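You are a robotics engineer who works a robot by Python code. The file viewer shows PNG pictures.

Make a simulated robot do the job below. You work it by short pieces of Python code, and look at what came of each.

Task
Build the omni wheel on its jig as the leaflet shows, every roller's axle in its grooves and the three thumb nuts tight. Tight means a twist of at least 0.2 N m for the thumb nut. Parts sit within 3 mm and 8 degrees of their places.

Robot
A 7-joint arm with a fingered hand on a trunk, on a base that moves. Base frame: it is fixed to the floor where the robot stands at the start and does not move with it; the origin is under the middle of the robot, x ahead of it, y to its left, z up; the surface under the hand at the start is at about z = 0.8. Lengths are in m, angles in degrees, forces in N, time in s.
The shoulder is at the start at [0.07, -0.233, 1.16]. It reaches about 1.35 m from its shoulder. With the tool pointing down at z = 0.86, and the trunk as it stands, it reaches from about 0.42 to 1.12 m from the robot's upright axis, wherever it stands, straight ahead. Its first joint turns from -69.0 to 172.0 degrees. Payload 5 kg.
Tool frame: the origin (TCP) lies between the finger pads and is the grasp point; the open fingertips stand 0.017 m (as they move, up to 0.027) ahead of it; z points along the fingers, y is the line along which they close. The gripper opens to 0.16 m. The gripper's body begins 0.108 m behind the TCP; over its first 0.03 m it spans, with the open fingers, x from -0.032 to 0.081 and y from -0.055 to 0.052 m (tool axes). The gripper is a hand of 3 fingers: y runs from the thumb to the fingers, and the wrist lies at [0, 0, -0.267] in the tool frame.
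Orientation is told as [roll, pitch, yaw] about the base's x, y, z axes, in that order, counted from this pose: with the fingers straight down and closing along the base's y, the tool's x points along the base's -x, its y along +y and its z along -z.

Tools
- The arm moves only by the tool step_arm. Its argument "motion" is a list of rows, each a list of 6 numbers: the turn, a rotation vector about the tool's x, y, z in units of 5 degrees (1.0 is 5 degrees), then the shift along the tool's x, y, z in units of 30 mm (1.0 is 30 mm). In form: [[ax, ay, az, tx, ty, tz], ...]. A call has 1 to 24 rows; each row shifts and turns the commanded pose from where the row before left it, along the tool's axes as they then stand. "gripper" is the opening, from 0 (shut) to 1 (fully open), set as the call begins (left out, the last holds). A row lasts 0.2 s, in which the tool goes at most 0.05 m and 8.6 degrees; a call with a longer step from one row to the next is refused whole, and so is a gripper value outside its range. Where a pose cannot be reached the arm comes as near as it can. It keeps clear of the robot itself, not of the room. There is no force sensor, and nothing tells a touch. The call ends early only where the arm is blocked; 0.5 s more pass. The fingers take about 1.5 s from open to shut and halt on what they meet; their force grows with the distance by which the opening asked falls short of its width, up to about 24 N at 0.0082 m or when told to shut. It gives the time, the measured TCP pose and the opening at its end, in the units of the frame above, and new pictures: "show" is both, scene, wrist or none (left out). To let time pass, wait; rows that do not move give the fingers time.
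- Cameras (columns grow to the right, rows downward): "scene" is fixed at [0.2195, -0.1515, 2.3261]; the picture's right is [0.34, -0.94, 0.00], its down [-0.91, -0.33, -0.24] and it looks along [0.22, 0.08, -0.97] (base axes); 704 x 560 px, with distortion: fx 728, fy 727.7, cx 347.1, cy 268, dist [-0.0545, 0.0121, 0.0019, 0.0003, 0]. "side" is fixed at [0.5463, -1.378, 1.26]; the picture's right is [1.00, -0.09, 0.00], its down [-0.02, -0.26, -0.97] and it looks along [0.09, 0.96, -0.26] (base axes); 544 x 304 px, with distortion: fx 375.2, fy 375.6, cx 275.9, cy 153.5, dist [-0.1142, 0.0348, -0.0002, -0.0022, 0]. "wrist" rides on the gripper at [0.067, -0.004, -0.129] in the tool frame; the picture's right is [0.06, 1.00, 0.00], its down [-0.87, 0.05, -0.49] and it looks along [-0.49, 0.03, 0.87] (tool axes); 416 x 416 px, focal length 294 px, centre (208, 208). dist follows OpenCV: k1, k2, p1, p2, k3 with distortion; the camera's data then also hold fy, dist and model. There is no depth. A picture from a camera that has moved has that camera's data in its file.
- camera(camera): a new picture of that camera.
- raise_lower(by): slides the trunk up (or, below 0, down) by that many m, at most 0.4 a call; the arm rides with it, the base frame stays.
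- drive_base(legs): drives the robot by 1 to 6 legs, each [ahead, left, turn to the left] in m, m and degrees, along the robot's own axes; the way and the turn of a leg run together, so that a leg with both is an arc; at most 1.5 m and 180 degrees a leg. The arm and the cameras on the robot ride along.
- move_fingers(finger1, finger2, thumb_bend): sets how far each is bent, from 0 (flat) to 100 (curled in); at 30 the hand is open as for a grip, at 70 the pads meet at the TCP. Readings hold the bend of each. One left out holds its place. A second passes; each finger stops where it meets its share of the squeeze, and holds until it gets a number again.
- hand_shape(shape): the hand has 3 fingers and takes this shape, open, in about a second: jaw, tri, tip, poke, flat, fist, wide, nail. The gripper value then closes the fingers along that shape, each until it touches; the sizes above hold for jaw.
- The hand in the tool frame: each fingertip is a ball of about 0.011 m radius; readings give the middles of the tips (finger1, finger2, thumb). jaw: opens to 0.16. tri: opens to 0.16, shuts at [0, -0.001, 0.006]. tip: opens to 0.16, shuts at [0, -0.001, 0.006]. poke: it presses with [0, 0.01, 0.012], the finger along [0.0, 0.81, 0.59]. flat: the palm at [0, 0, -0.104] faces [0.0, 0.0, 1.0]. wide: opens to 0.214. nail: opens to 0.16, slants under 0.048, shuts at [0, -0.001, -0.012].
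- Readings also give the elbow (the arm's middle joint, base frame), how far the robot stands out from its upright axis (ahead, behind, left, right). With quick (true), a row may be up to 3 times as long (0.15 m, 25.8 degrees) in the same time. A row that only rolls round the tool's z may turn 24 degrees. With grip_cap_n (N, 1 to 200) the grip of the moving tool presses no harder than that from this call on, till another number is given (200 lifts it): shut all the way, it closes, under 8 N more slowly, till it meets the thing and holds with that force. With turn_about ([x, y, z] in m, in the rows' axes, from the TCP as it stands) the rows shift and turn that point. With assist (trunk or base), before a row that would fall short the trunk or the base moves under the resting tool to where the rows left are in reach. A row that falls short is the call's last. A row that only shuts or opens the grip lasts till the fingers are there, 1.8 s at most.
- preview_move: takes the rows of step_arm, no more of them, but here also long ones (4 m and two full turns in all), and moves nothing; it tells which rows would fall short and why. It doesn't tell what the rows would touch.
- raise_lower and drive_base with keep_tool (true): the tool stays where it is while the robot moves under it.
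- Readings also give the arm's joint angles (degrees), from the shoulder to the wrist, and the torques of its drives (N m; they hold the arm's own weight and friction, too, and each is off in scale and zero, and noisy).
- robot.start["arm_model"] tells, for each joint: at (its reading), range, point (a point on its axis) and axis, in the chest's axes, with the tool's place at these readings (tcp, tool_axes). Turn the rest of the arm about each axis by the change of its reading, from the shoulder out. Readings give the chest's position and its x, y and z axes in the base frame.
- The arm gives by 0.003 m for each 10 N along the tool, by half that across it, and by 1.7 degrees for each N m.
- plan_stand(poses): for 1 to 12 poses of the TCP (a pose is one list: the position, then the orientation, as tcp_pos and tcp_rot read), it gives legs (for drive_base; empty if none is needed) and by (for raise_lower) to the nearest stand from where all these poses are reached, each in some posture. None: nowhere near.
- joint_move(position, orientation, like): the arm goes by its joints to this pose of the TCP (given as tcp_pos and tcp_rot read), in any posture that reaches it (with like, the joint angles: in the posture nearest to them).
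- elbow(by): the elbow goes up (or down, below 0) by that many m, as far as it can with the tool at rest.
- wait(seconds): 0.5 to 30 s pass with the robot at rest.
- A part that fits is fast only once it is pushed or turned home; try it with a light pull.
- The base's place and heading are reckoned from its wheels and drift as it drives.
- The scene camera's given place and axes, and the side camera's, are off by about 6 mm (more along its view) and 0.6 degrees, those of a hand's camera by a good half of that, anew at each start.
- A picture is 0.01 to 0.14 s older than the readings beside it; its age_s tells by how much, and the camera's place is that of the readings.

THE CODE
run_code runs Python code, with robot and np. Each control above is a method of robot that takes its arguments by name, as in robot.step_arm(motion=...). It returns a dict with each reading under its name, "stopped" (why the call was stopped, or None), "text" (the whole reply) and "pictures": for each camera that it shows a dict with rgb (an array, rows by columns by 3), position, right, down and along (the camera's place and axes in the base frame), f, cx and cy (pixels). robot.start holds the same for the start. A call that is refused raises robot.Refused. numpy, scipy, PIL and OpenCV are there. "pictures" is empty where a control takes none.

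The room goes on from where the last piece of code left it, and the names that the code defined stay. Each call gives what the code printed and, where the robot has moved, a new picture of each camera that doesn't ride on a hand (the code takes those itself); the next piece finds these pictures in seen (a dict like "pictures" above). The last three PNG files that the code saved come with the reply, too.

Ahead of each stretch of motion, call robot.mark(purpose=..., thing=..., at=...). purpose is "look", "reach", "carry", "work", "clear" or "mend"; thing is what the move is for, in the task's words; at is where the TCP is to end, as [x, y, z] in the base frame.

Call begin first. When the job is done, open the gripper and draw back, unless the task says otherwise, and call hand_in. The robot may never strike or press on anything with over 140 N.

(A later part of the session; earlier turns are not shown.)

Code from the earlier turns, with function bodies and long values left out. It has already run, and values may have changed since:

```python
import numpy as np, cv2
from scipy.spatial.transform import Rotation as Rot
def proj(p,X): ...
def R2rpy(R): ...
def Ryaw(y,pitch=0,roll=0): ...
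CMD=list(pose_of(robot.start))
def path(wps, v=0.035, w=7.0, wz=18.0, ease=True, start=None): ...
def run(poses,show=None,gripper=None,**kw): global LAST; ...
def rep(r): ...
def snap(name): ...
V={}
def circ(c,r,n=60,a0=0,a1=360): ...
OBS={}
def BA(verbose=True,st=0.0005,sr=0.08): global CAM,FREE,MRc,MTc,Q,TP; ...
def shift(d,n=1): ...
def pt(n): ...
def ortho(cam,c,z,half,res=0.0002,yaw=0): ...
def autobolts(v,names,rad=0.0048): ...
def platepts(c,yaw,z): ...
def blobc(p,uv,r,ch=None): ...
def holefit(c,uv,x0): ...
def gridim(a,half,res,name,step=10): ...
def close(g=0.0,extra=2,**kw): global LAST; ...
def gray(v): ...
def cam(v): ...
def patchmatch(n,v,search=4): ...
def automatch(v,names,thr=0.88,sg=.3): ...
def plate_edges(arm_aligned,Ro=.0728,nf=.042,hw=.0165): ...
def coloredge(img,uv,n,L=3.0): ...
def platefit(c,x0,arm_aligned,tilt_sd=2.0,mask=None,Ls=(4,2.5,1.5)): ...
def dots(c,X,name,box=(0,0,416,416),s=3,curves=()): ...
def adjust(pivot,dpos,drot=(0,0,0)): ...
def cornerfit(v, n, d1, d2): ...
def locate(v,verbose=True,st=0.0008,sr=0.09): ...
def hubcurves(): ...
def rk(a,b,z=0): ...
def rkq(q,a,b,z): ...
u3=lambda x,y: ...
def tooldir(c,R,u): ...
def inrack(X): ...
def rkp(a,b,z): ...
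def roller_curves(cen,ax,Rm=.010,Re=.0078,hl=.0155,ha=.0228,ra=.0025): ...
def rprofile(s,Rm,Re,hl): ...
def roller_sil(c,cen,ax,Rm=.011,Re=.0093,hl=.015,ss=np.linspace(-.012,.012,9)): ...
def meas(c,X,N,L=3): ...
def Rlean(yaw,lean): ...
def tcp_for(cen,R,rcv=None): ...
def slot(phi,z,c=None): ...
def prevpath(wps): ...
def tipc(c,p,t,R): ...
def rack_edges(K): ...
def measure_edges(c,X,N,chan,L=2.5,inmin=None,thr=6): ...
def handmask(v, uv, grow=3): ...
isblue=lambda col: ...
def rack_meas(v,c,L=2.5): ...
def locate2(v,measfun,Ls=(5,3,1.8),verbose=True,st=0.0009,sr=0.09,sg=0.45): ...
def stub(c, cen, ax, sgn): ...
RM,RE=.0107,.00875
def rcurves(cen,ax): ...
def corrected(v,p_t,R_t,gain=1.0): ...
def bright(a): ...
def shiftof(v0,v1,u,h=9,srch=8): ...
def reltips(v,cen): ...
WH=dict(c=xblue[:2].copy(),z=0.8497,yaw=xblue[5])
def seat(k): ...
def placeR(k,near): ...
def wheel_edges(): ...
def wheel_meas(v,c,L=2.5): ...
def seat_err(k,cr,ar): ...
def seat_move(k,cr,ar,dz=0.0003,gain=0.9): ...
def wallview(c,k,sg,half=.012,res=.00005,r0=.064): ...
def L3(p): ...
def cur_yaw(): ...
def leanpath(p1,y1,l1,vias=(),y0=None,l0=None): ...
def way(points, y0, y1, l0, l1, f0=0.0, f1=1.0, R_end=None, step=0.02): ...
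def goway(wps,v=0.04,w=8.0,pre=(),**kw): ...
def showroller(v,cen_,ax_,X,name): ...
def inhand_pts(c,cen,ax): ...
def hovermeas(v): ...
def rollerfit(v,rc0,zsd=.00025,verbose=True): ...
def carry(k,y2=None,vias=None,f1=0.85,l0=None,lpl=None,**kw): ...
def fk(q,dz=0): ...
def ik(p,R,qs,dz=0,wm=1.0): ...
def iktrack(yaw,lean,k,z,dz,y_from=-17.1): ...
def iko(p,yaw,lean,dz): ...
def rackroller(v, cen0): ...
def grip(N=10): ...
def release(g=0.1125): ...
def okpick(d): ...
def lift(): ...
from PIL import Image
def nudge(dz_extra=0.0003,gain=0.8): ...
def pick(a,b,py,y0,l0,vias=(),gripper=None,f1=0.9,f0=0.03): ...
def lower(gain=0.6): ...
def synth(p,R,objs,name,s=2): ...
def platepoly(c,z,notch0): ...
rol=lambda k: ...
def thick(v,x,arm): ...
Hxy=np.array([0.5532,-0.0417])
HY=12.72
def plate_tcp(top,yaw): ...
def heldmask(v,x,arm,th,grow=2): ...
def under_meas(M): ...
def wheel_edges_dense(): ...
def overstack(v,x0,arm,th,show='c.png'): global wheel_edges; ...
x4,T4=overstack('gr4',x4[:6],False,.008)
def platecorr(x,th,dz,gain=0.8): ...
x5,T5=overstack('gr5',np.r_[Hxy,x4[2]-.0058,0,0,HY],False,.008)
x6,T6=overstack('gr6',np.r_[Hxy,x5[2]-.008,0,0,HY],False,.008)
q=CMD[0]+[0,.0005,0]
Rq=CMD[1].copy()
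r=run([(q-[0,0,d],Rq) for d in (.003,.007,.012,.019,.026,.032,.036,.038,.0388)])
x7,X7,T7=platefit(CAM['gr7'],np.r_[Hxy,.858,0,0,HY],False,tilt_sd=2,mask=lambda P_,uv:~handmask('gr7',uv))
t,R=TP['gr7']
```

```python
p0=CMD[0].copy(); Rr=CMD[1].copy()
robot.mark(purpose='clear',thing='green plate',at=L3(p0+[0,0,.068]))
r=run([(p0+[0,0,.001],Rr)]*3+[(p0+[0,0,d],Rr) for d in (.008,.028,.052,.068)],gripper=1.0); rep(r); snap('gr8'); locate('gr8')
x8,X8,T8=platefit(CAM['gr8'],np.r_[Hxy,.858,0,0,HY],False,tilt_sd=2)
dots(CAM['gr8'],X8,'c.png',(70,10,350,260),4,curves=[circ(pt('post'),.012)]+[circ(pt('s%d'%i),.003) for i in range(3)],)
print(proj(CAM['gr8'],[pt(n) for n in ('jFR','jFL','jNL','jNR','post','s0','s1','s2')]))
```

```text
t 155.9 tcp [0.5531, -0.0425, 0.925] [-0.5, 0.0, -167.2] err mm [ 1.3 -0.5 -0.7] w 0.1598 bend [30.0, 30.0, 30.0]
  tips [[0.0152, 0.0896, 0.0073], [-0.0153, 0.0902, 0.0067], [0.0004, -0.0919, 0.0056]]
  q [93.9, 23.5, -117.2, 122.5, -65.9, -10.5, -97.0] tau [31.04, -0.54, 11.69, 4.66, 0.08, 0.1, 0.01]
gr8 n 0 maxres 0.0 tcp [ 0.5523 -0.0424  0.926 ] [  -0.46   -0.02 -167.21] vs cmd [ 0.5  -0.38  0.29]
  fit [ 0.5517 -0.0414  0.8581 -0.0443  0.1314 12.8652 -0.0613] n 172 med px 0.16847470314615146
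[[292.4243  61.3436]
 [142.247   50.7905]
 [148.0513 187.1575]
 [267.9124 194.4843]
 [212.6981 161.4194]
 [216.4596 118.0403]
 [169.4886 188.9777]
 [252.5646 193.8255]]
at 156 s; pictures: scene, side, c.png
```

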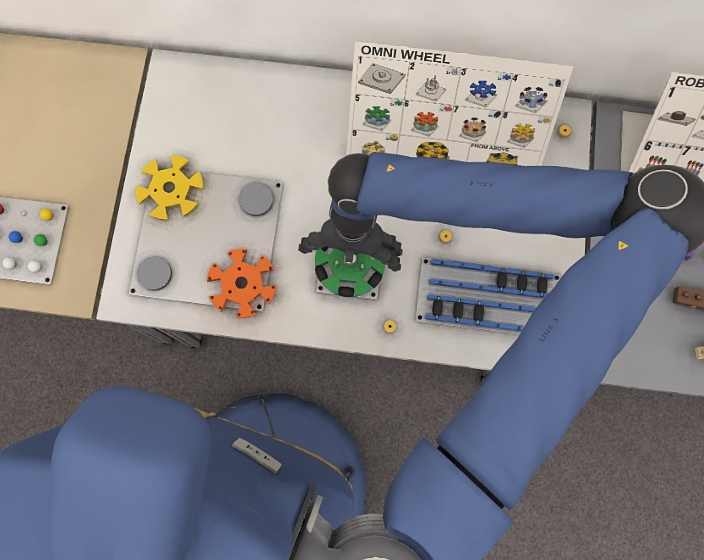

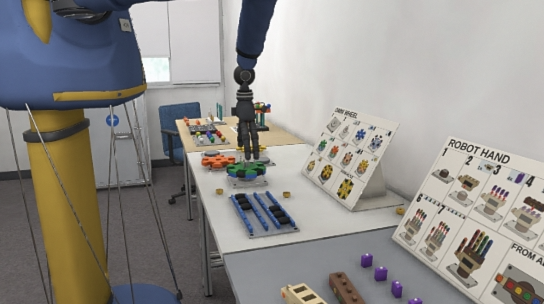

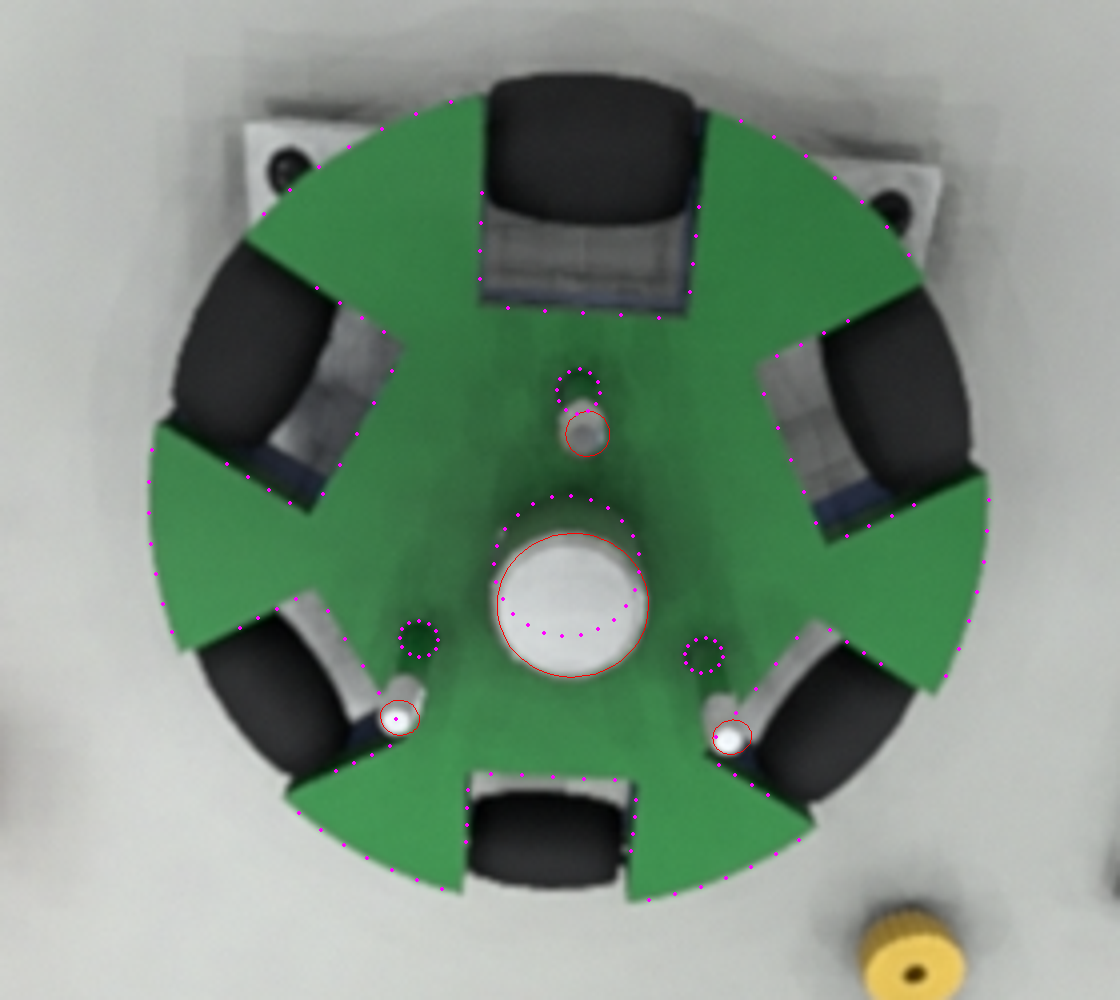

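```python
for n_,uv,s_ in (('s0',(215.25,118.75),.4),('s1',(168.75,189.5),.3),('s2',(251.25,194.75),.3),('jFL',(142,52.4),.6),('jFR',(292,62.5),.7)): OBS[('gr8',n_)]=(np.array(uv),s_)
locate('gr8'); x8,X8,T8=platefit(CAM['gr8'],x8[:6],False,tilt_sd=2)
WHB=dict(WH); WH.update(c=x8[:2].copy(),z=x8[2],yaw=x8[5],col='green'); print(WH)
def wheel_meas(v,c,L=2.5):
    X,N=wheel_edges(); a=V[v]['rgb'].astype(float)
    if WH['col']=='blue': ch=a[:,:,2]-a[:,:,0]; ins=lambda col:(col[:,2]-col[:,0]>55)&(col[:,2]>95)
    elif WH['col']=='green': ch=a[:,:,1]-(a[:,:,0]+a[:,:,2])/2; ins=lambda col:(col[:,1]-col[:,0]>30)&(col[:,1]>65)
    else: ch=a[:,:,0]-a[:,:,2]; ins=lambda col:(col[:,0]-col[:,2]>85)&(col[:,0]>130)
    e,n,ok=measure_edges(c,X,N,ch,L,ins); ok&=~handmask(v,e); return X,e,n,ok
xo1,_,_=platefit(CAM['gr1'],[0.4375,0.1585,0.834,0,0,29.6],True,tilt_sd=.1,Ls=(4,2.5,1.5))
O0=np.array([0.4378,0.1585,0.833])
robot.mark(purpose='reach',thing='orange plate',at=L3(O0))
w=way([(0.52,0.02,0.937),O0+[0.01,-0.015,.092],O0+[0,0,.052]],192.85,179.6,0,0,0.1,0.85)
pw=path(w,v=0.04,w=8.0); print(len(pw),prevpath(pw))
r=goway(w); rep(r); snap('or1'); locate('or1')
xo,Xo,To=platefit(CAM['or1'],[0.4378,0.1585,0.834,0,0,29.6],True,tilt_sd=.3,Ls=(6,4,2.5,1.5))
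dots(CAM['or1'],Xo,'c.png',(0,0,416,416),2.4)
```

```text
gr8 n 5 maxres 1.0 tcp [ 0.553  -0.0428  0.9263] [  -0.5     0.01 -167.19] vs cmd [ 1.26 -0.81  0.62]
  fit [ 0.5524 -0.0417  0.8585  0.0007  0.1057 12.8862 -0.0614] n 172 med px 0.1683765648408102
{'c': array([ 0.5524, -0.0417]), 'z': np.float64(0.8584768499045758), 'yaw': np.float64(12.886158842625601), 'col': 'green'}
  fit [ 0.4364  0.1571  0.833   0.164   0.0277 29.5842  0.2472] n 180 med px 0.1715866814146848
8 every row is in reach
t 158.0 tcp [0.4372, 0.1572, 0.8822] [0.2, 0.2, 179.4] err mm [-0.6 -1.3 -2.8] w 0.1598 bend [30.0, 30.0, 30.0]
  tips [[0.0152, 0.0896, 0.0073], [-0.0153, 0.0902, 0.0067], [0.0004, -0.0919, 0.0056]]
  q [86.4, -1.3, -114.5, 116.9, -69.9, -14.4, -62.9] tau [29.64, -0.26, 12.3, 6.04, 0.14, 0.01, -0.05]
or1 n 0 maxres 0.0 tcp [0.4371 0.1573 0.8836] [  0.14   0.2  179.43] vs cmd [-0.7  -1.24 -1.41]
  fit [ 0.4365  0.157   0.834   0.1206  0.0777 29.4594 -0.0178] n 180 med px 0.20472694972774738
at 158 s; pictures: scene, side, c.png
```

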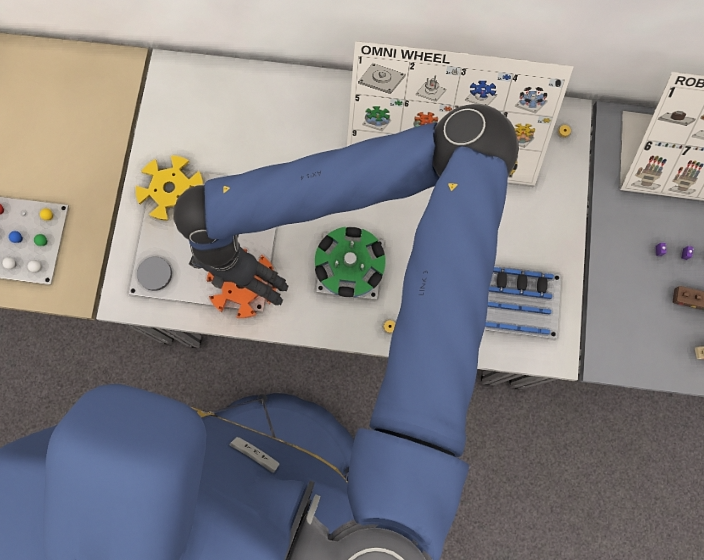

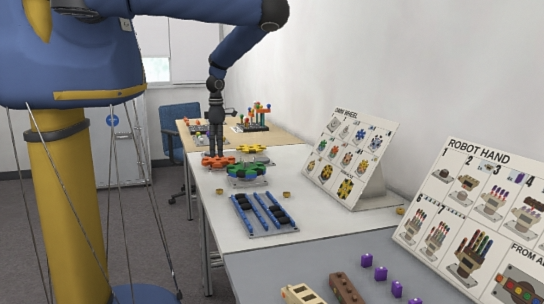

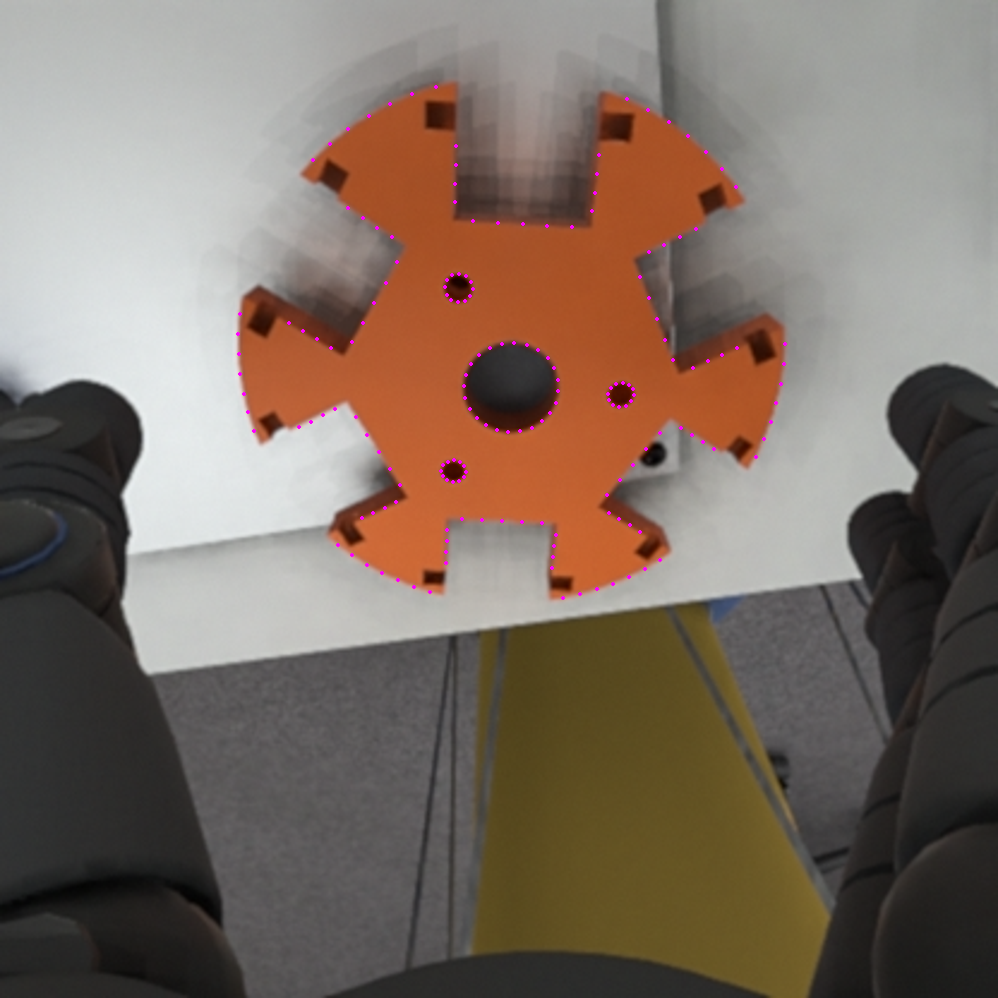

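```python
pg=np.array([xo[0],xo[1],0.8340]); Rg=Ryaw(150+xo[5])
q,Rq=corrected('or1',pg,Rg,0.6); q[2]=pg[2]-.0003
r=run([(q+[0,0,d],Rq) for d in (.036,.02,.008,.002,0)]); rep(r)
snap('or2'); locate('or2')
x2,X2,T2=platefit(CAM['or2'],xo[:6],True,tilt_sd=.3,mask=lambda P_,uv:~handmask('or2',uv))
t,R=TP['or2']; print('plate top centre in tool',(R.T@(x2[:3]-t)*1000).round(2))
if np.abs((R.T@(x2[:3]-t))[:2]).max()<.003 and -.002<(R.T@(x2[:3]-t))[2]<.002:
    r=close(extra=2); rep(r); snap('or3'); locate('or3')
    x3,X3,T3=platefit(CAM['or3'],x2[:6],True,tilt_sd=2,mask=lambda P_,uv:~handmask('or3',uv))
    t,R=TP['or3']; print('plate top centre in tool',(R.T@(x3[:3]-t)*1000).round(2)); dots(CAM['or3'],X3,'c.png',(0,0,416,416),2.4); print(thick('or3',x3,True))
```

```text
t 159.2 tcp [0.4374, 0.1583, 0.8332] [0.0, 0.1, 179.5] err mm [ 0.5  0.6 -0.5] w 0.1598 bend [30.0, 30.0, 30.0]
  tips [[0.0152, 0.0896, 0.0073], [-0.0153, 0.0902, 0.0067], [0.0004, -0.0919, 0.0056]]
  q [82.6, -1.5, -117.4, 113.4, -67.6, -17.5, -66.3] tau [29.2, -2.21, 12.44, 6.66, 0.1, -0.08, -0.09]
or2 n 0 maxres 0.0 tcp [0.4366 0.1582 0.8337] [ -0.04  -0.01 179.47] vs cmd [-0.34  0.5   0.02]
  fit [ 0.4366  0.1584  0.8337  0.0625  0.0686 29.4846 -0.1267] n 178 med px 0.21634677453974793
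plate top centre in tool [ 0.04 -0.2   0.03]
t 161.0 tcp [0.4375, 0.1581, 0.8331] [-0.1, 0.2, 179.5] err mm [ 0.6  0.4 -0.6] w 0.1383 bend [36.0, 36.0, 35.0]
  tips [[0.0153, 0.0783, 0.0066], [-0.0155, 0.0788, 0.0076], [-0.0002, -0.0814, 0.0049]]
  q [82.6, -1.4, -117.4, 113.4, -67.6, -17.6, -66.3] tau [29.38, -2.05, 12.22, 6.5, 0.22, 0.15, 0.0]
or3 n 0 maxres 0.0 tcp [0.4367 0.1581 0.8337] [ -0.11   0.07 179.47] vs cmd [-0.27  0.34 -0.02]
  fit [ 0.4366  0.1584  0.8344 -0.2007  0.2577 29.4937 -0.1107] n 164 med px 0.2025081626568388
plate top centre in tool [-0.11 -0.29 -0.67]
[ 6.3  7.  12.8 13.  13.3 13.3 13.3 13.5 13.5 13.5 13.5 13.5 13.8 13.8 13.8 14. ]
at 161 s; pictures: scene, side, c.png
```

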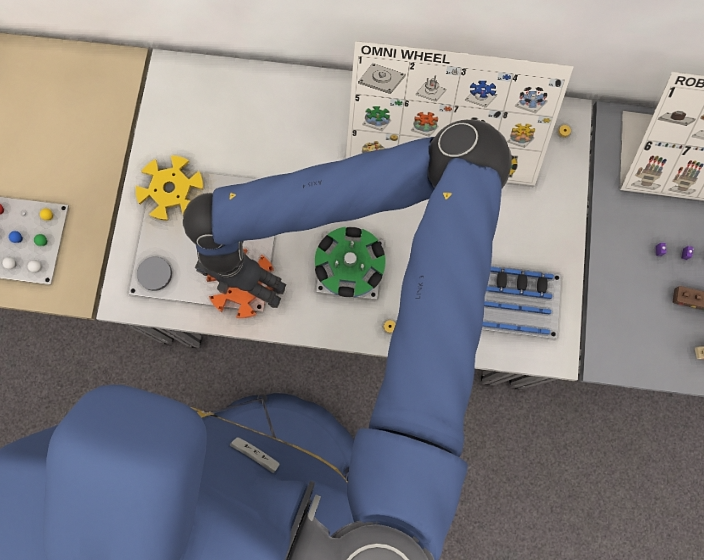

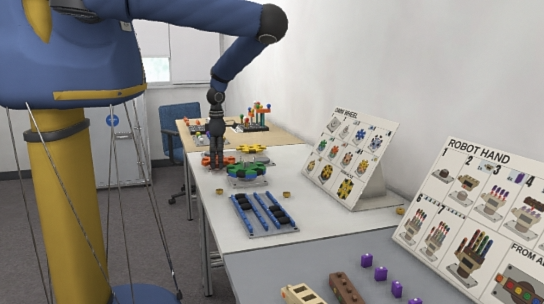

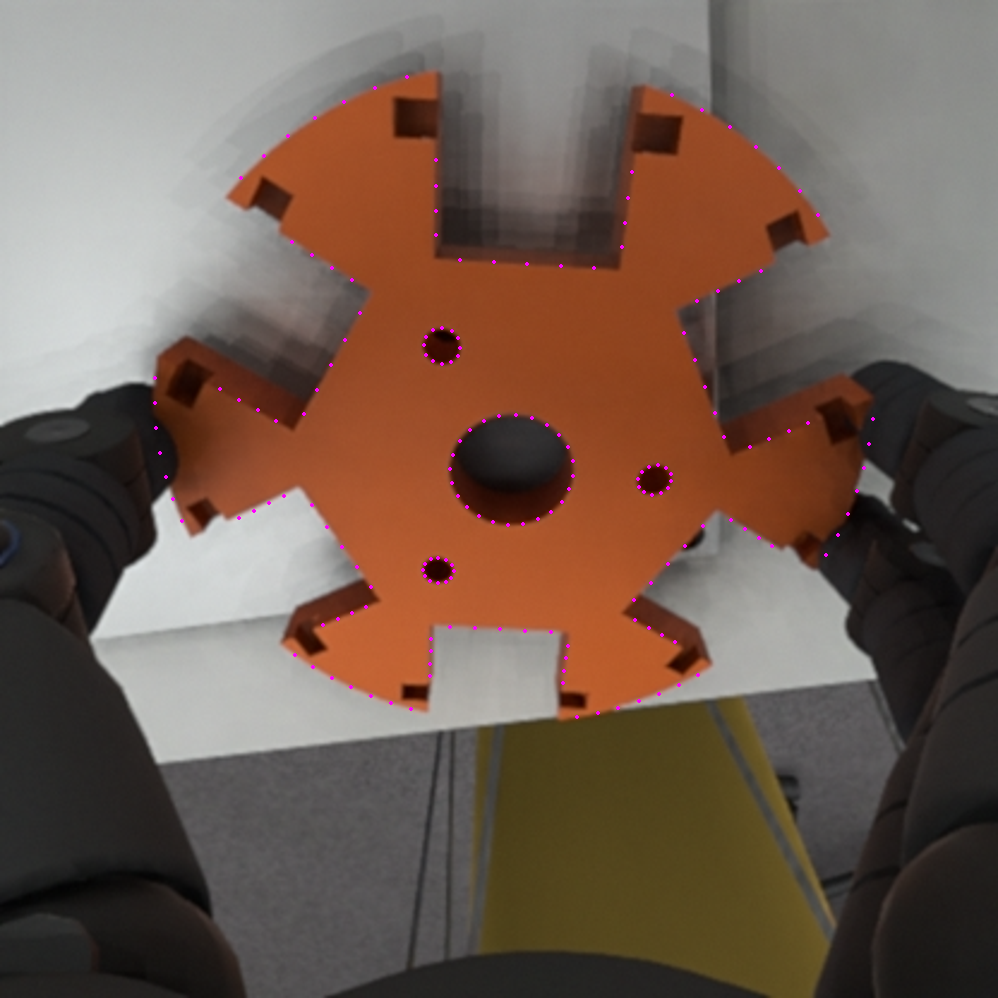

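```python
t,R=TP['or3']; PIN=dict(p=R.T@(x3[:3]-t),R=R.T@T3); TH=.0137
ph,Rh=plate_tcp([*Hxy,.9127],HY); print(ph,R2rpy(Rh))
robot.mark(purpose='carry',thing='orange plate',at=L3(ph-[0,0,.0405]))
p0=CMD[0].copy(); pre=[(p0+[0,0,d],CMD[1].copy()) for d in (.002,.008,.02)]
y0=R2rpy(CMD[1])[2]%360; y1=R2rpy(Rh)[2]%360
w=way([p0+[0,0,.10],ph+[-0.018,0.03,.026],ph+[0,0,.016],ph],y0,y1,0,0,0.2,0.85)
w=[a for a in w if not(a[0][2]<p0[2]+.021)]
r=goway(w,v=0.036,pre=pre); rep(r); snap('or4'); locate('or4',False)
t,R=TP['or4']; x0=np.r_[t+R@PIN['p'],0,0,HY]
x4,T4=overstack('or4',x0,True,TH); t,R=TP['or4']; print((R.T@(x4[:3]-t)*1000).round(2))
```

```text
[ 0.5532 -0.042   0.912 ] [ -0.3156   0.3262 162.6959]
t 164.1 tcp [0.5533, -0.0415, 0.9107] [0.2, 0.2, 163.0] err mm [ 0.1  0.5 -1.3] w 0.1385 bend [36.0, 36.0, 36.0]
  tips [[0.0153, 0.0783, 0.0066], [-0.0147, 0.0783, 0.0071], [-0.0002, -0.0814, 0.0049]]
  q [93.0, 22.7, -118.0, 121.5, -65.7, -11.4, -67.2] tau [31.77, 0.29, 12.15, 5.02, 0.01, -0.01, 0.12]
  fit [ 0.5528 -0.0413  0.9118 -0.407   0.8939 12.9928 -0.0488] n 167 med px 0.2559642183052969
or4 edges 45 med px 0.23 tcp [ 0.5535 -0.0423  0.9115] vs cmd [ 0.28 -0.25 -0.54] sd [0.11 0.13 0.31] rot [-0.24 -0.04  0.28]
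  fit [ 0.5535 -0.0419  0.9121 -0.416   0.8741 13.0055 -0.0487] n 167 med px 0.2559300587631785
  bottom centre off hub mm [ 0.1  -0.35] bottom z 0.8984 tilt [-0.42  0.87] yaw off 0.29
[-0.08 -0.3  -0.56]
at 164 s; pictures: scene, side, c.png
```

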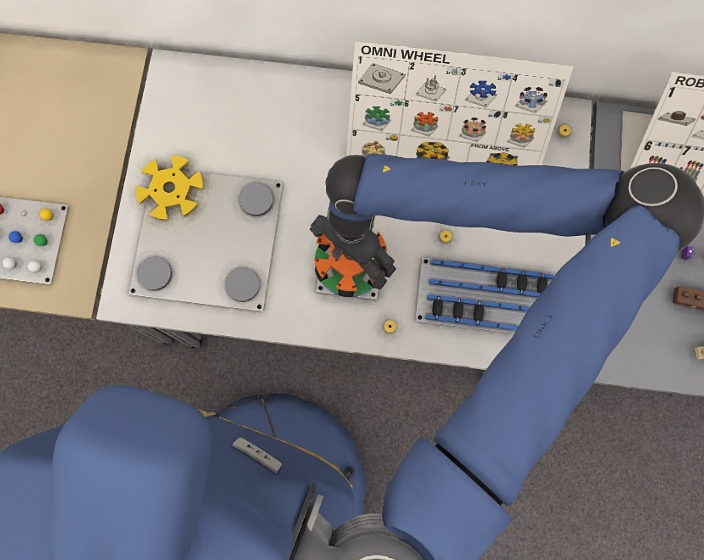

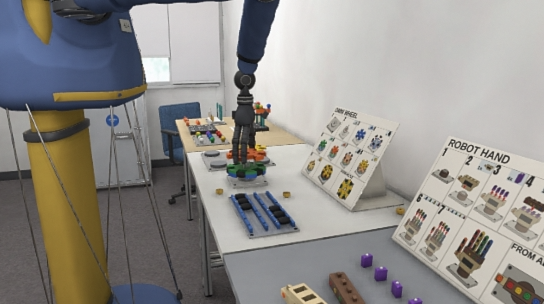

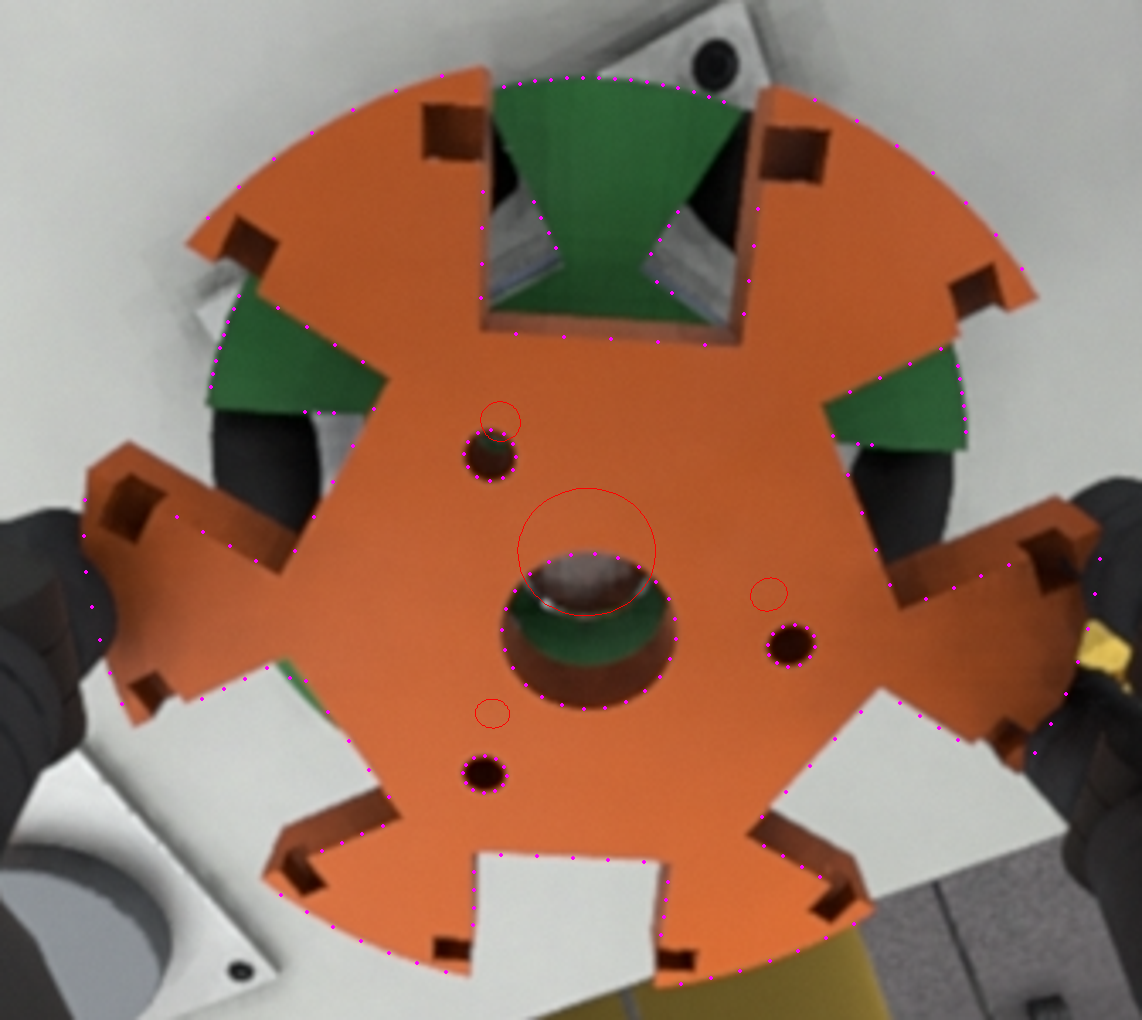

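```python
q,Rq=platecorr(x4,TH,-0.012,0.6)
r=run([(q+[0,0,d],Rq) for d in (.0105,.009,.007,.005,.0025,0)]); rep(r); snap('or5')
x5,T5=overstack('or5',np.r_[Hxy,x4[2]-.012,0,0,HY],True,TH); t,R=TP['or5']; print((R.T@(x5[:3]-t)*1000).round(2))
```

```text
t 165.5 tcp [0.5519, -0.0416, 0.8999] [-0.4, 0.6, 162.6] err mm [-1.   0.3 -0.1] w 0.1385 bend [36.0, 36.0, 36.0]
  tips [[0.0153, 0.0783, 0.0066], [-0.0147, 0.0783, 0.0071], [-0.0002, -0.0814, 0.0049]]
  q [92.1, 22.7, -118.3, 121.2, -65.2, -13.1, -67.3] tau [32.38, -1.25, 12.24, 5.43, 0.03, -0.13, 0.05]
  fit [ 0.5524 -0.0424  0.9007  0.1946  0.0223 12.6323 -0.0858] n 167 med px 0.27749098537198924
or5 edges 48 med px 0.15 tcp [ 0.5535 -0.0427  0.9018] vs cmd [ 0.57 -0.73  1.8 ] sd [0.11 0.13 0.15] rot [-0.12 -0.12  0.14]
  fit [ 0.5535 -0.0424  0.9023  0.1989 -0.0204 12.6303 -0.0854] n 167 med px 0.2735184310414653
  bottom centre off hub mm [ 0.27 -0.64] bottom z 0.8886 tilt [ 0.2  -0.02] yaw off -0.09
[-0.07 -0.26 -0.51]
at 166 s; pictures: scene, side, c.png
```

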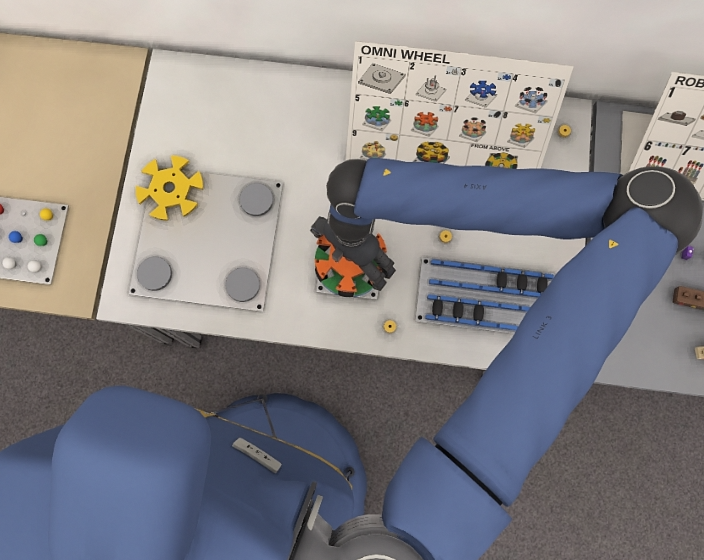

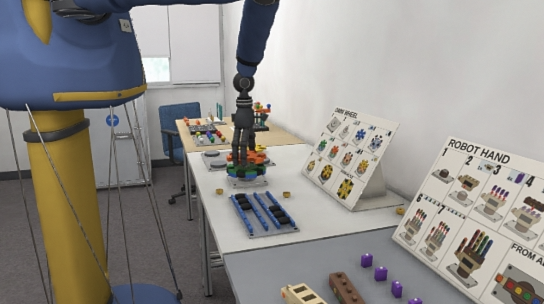

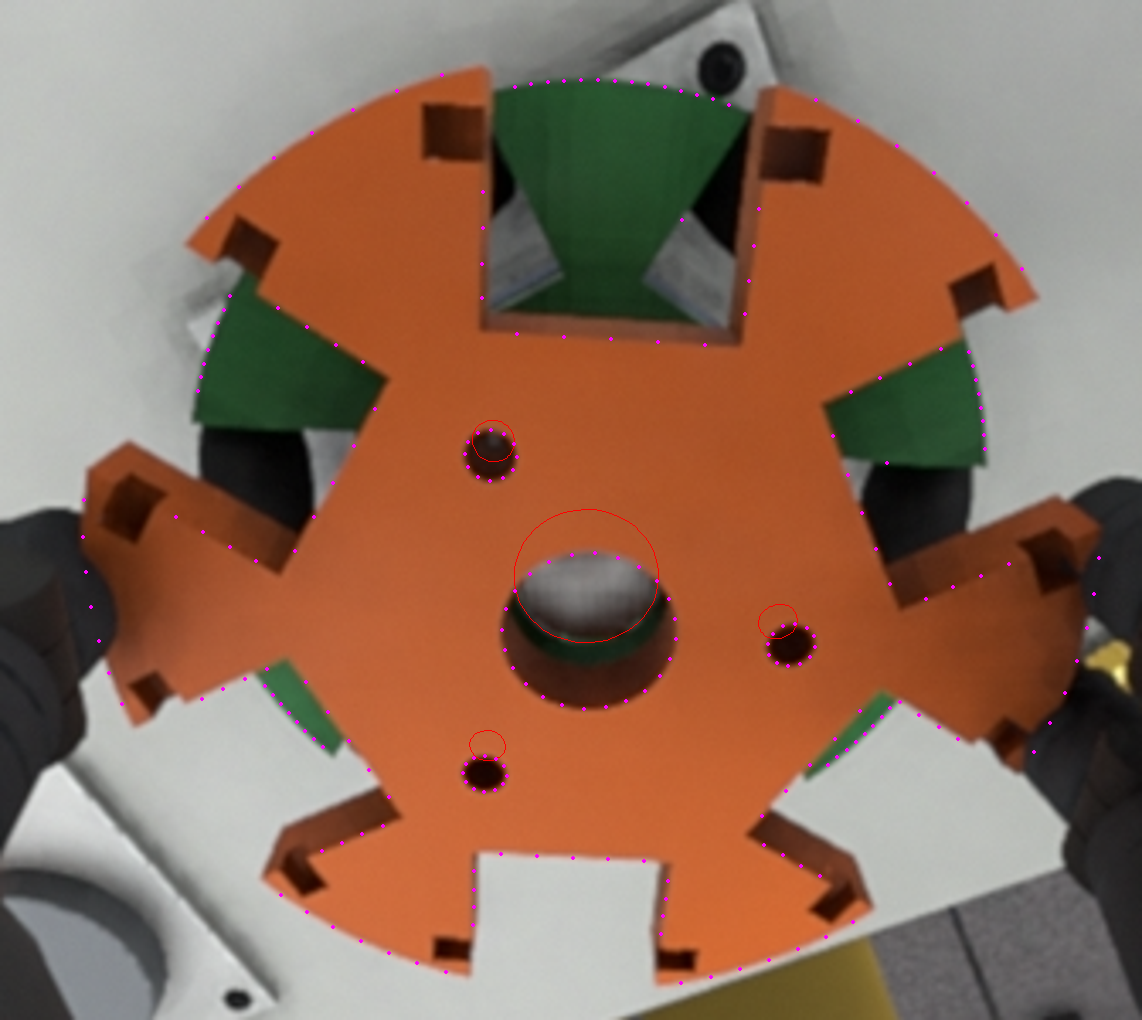

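```python
q=CMD[0]+[0,.0005,0]; Rq=CMD[1].copy()
r=run([(q-[0,0,d],Rq) for d in (.003,.007,.012,.018,.024,.028,.030,.0308)]); rep(r); snap('or6'); locate('or6')
x7,X7,T7=platefit(CAM['or6'],np.r_[Hxy,.872,0,0,HY],True,tilt_sd=2,mask=lambda P_,uv:~handmask('or6',uv))
t,R=TP['or6']; print((R.T@(x7[:3]-t)*1000).round(2))
dots(CAM['or6'],X7,'c.png',(40,10,376,330),3.2,curves=[circ(pt('post'),.012)]+[circ(pt('s%d'%i),.003) for i in range(3)])
```

```text
t 167.2 tcp [0.5543, -0.0421, 0.8713] [-0.4, 0.6, 162.6] err mm [ 1.4 -0.7  2.1] w 0.1322 bend [37.0, 37.0, 37.0]
  tips [[0.015, 0.0762, 0.0065], [-0.0155, 0.0758, 0.0063], [0.001, -0.077, 0.0063]]
  q [89.7, 22.5, -119.3, 119.3, -63.9, -15.2, -69.0] tau [29.37, 0.4, 10.24, 5.1, 0.2, 0.17, -0.13]
or6 n 0 maxres 0.0 tcp [ 0.5538 -0.0424  0.8718] [ -0.43   0.65 162.58] vs cmd [ 0.94 -0.99  2.61]
  fit [ 0.5538 -0.0426  0.874  -0.0065 -0.1129 12.6134 -0.1478] n 141 med px 0.24184596667764285
[-0.01  0.15 -2.18]
at 167 s; pictures: scene, side, c.png
```

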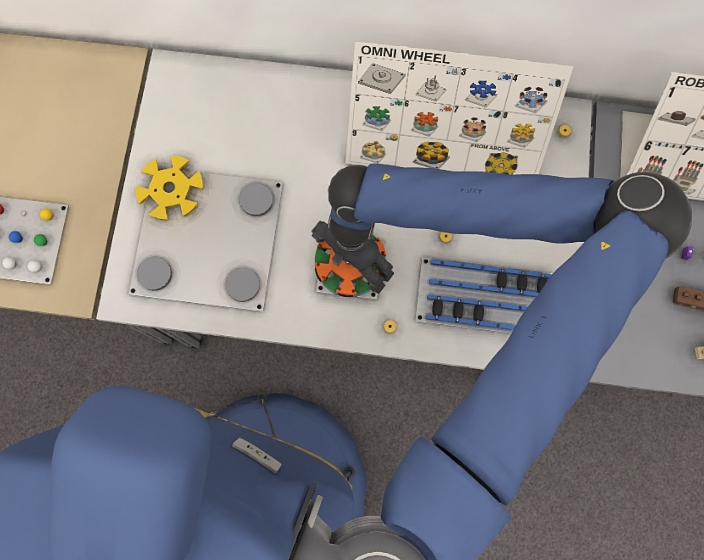

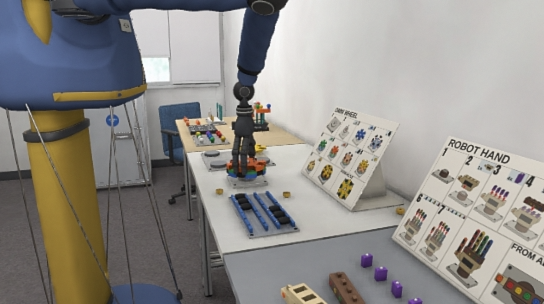

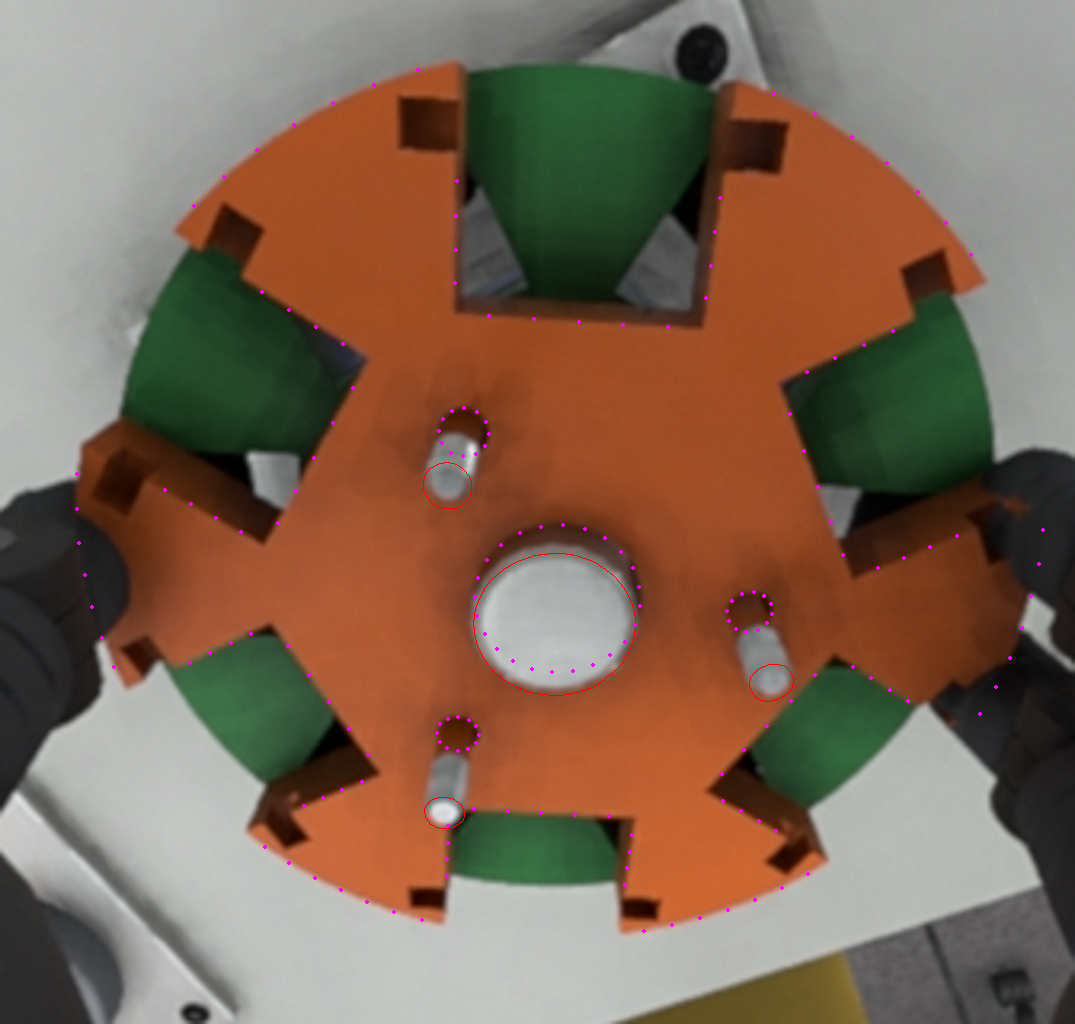

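```python
p0=CMD[0].copy(); Rr=CMD[1].copy()
robot.mark(purpose='clear',thing='orange plate',at=L3(p0+[0,0,.06]))
r=run([(p0+[0,0,.0015],Rr)]*3+[(p0+[0,0,d],Rr) for d in (.008,.026,.046,.06)],gripper=1.0); rep(r); snap('or7'); locate('or7')
x8,X8,T8=platefit(CAM['or7'],np.r_[Hxy,.872,0,0,HY],True,tilt_sd=2)
dots(CAM['or7'],X8,'c.png',(70,10,350,260),4,curves=[circ(pt('post'),.012)]+[circ(pt('s%d'%i),.003) for i in range(3)],)
print(proj(CAM['or7'],[pt(n) for n in ('jFR','jFL','jNL','jNR','post','s0','s1','s2')]))
```

```text
t 169.2 tcp [0.5527, -0.0395, 0.9287] [-0.4, 0.6, 162.6] err mm [-0.2  1.9 -0.5] w 0.1597 bend [30.0, 30.0, 30.0]
  tips [[0.0144, 0.0915, 0.0058], [-0.0147, 0.0919, 0.006], [0.0005, -0.0915, 0.0052]]
  q [93.1, 23.1, -117.0, 122.3, -66.4, -12.0, -66.3] tau [31.8, -0.18, 11.64, 4.83, 0.1, -0.01, -0.02]
or7 n 0 maxres 0.0 tcp [ 0.552  -0.0402  0.9294] [ -0.4    0.64 162.6 ] vs cmd [-0.9   1.2   0.17]
  fit [ 0.5535 -0.0414  0.8746  0.0672 -0.0271 12.6108  0.0103] n 180 med px 0.17923568613356491
[[249.2694  27.2775]
 [121.3724  99.9414]
 [187.3683 208.1025]
 [298.0942 159.3295]
 [214.9835 159.5247]
 [191.8649 121.9237]
 [189.4904 202.8964]
 [264.2584 169.4226]]
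at 169 s; pictures: scene, side, c.png
```

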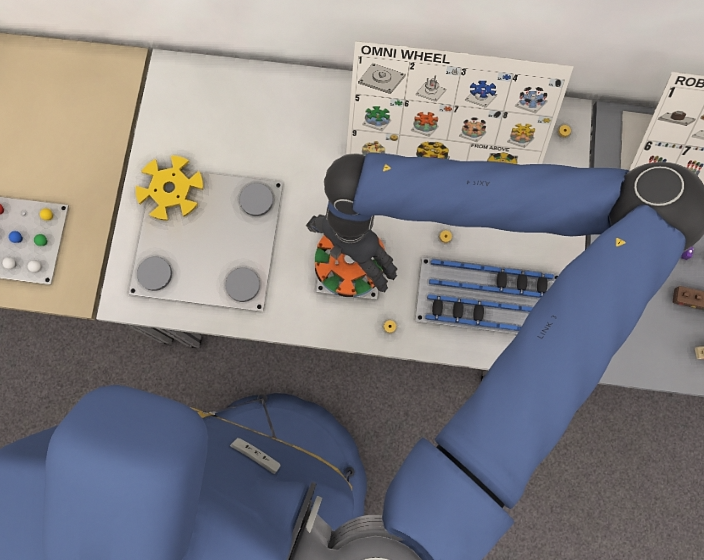

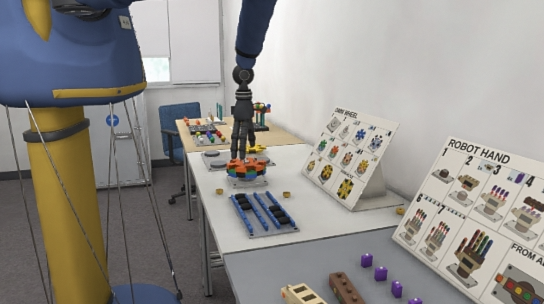

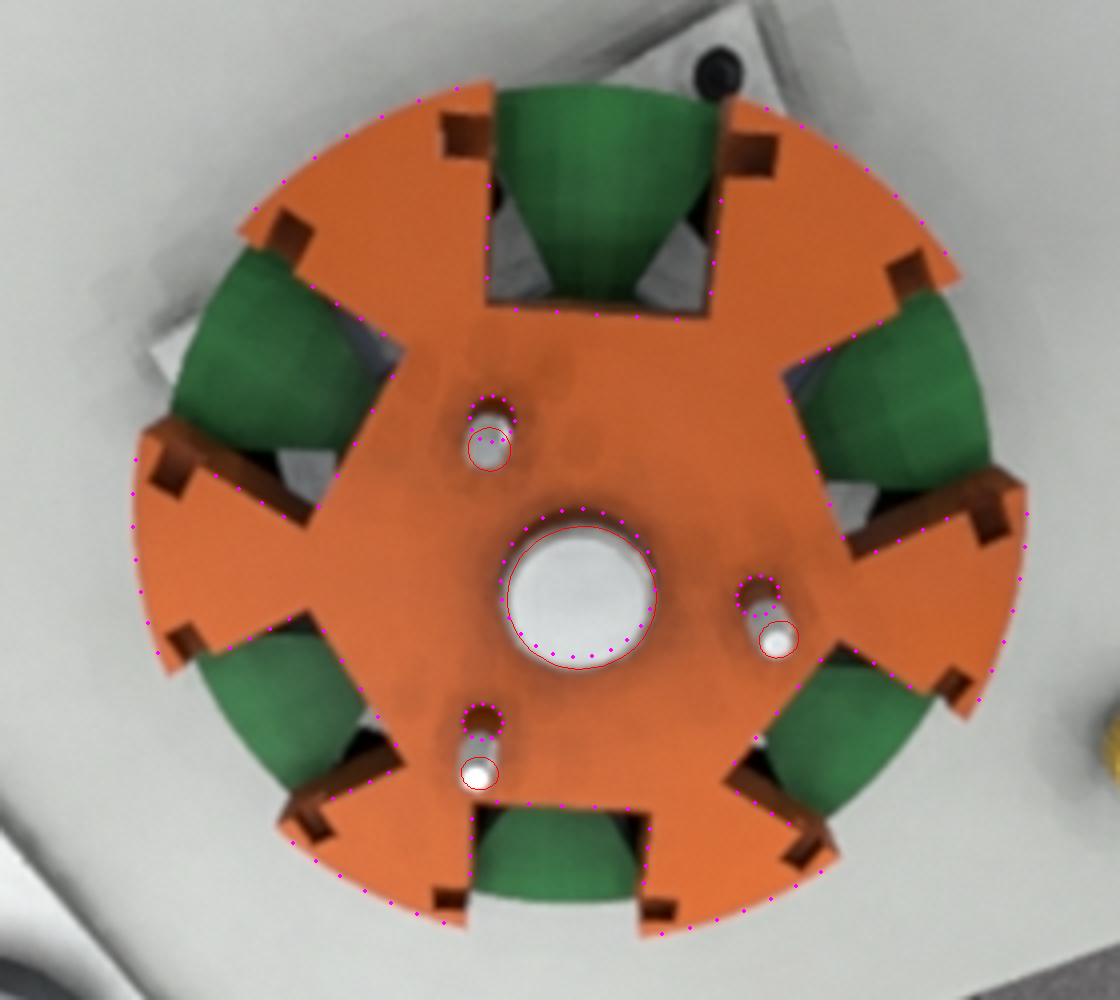

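```python
px=lambda a,b:(a/4+69.5,b/4+9.5)
for n_,uv,s_ in (('s0',px(488,449),.4),('s1',px(477,777),.3),('s2',px(775,641),.3),('jFR',px(718,74),.5)): OBS[('or7',n_)]=(np.array(uv),s_)
locate('or7'); x8,X8,T8=platefit(CAM['or7'],x8[:6],True,tilt_sd=2)
x9,T9=overstack('or7',x8[:6],True,TH,show='b.png')
print(thick('or7',x9,True), RM,RE)
for v in ('gr4','or4','or5','or6','or7'): print(v,V[v]['tcp_pos'],TP[v][0])
c=dict(CAM['or7']); c['rgb']=bright(c['rgb'])
Tm=Rot.from_euler('zxy',[x9[5],x9[3],x9[4]],degrees=True).as_matrix()
cl=lambda P:np.r_[P,P[:1]]
dots(c,np.zeros((1,3)),'c.png',(90,90,190,230),8,curves=[cl(platepoly((0,0),-.0137,30)@Tm.T+x9[:3]),cl(platepoly(WH['c'],WH['z'],WH['yaw']))])
im=Image.fromarray(seen['side']['rgb']).crop((215,145,285,200)).resize((1120,880),Image.BICUBIC); im.save('a.png')
```

```text
or7 n 4 maxres 1.6 tcp [ 0.5521 -0.0407  0.9293] [ -0.41   0.67 162.63] vs cmd [-0.81  0.74  0.06]
  fit [ 0.5537 -0.0418  0.8745  0.0619 -0.0615 12.6418  0.0102] n 180 med px 0.17902244982353224
  fit [ 0.5537 -0.0418  0.8745  0.0614 -0.0603 12.6422  0.0103] n 180 med px 0.1793310590552843
or7 edges 72 med px 0.12 tcp [ 0.5517 -0.0411  0.9286] vs cmd [-1.16  0.31 -0.65] sd [0.14 0.18 0.14] rot [-0.17 -0.14  0.19]
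  fit [ 0.5533 -0.0423  0.8738 -0.0107 -0.0552 12.7033  0.0103] n 180 med px 0.17943777579821074
  bottom centre off hub mm [ 0.11 -0.63] bottom z 0.8601 tilt [-0.01 -0.06] yaw off -0.02
[ 8.5  9.8 12.5 13.  13.8 14.3 14.3 14.3 14.3 14.5 14.8 14.8 15.8 16.8 17.  17. ] 0.0107 0.00875
gr4 [0.5539, -0.0421, 0.9111] [ 0.554  -0.0411  0.911 ]
or4 [0.5533, -0.0415, 0.9107] [ 0.5535 -0.0423  0.9115]
or5 [0.5519, -0.0416, 0.8999] [ 0.5535 -0.0427  0.9018]
or6 [0.5543, -0.0421, 0.8713] [ 0.5538 -0.0424  0.8718]
or7 [0.5527, -0.0395, 0.9287] [ 0.5517 -0.0411  0.9286]
at 169 s; pictures: b.png, c.png, a.png
```

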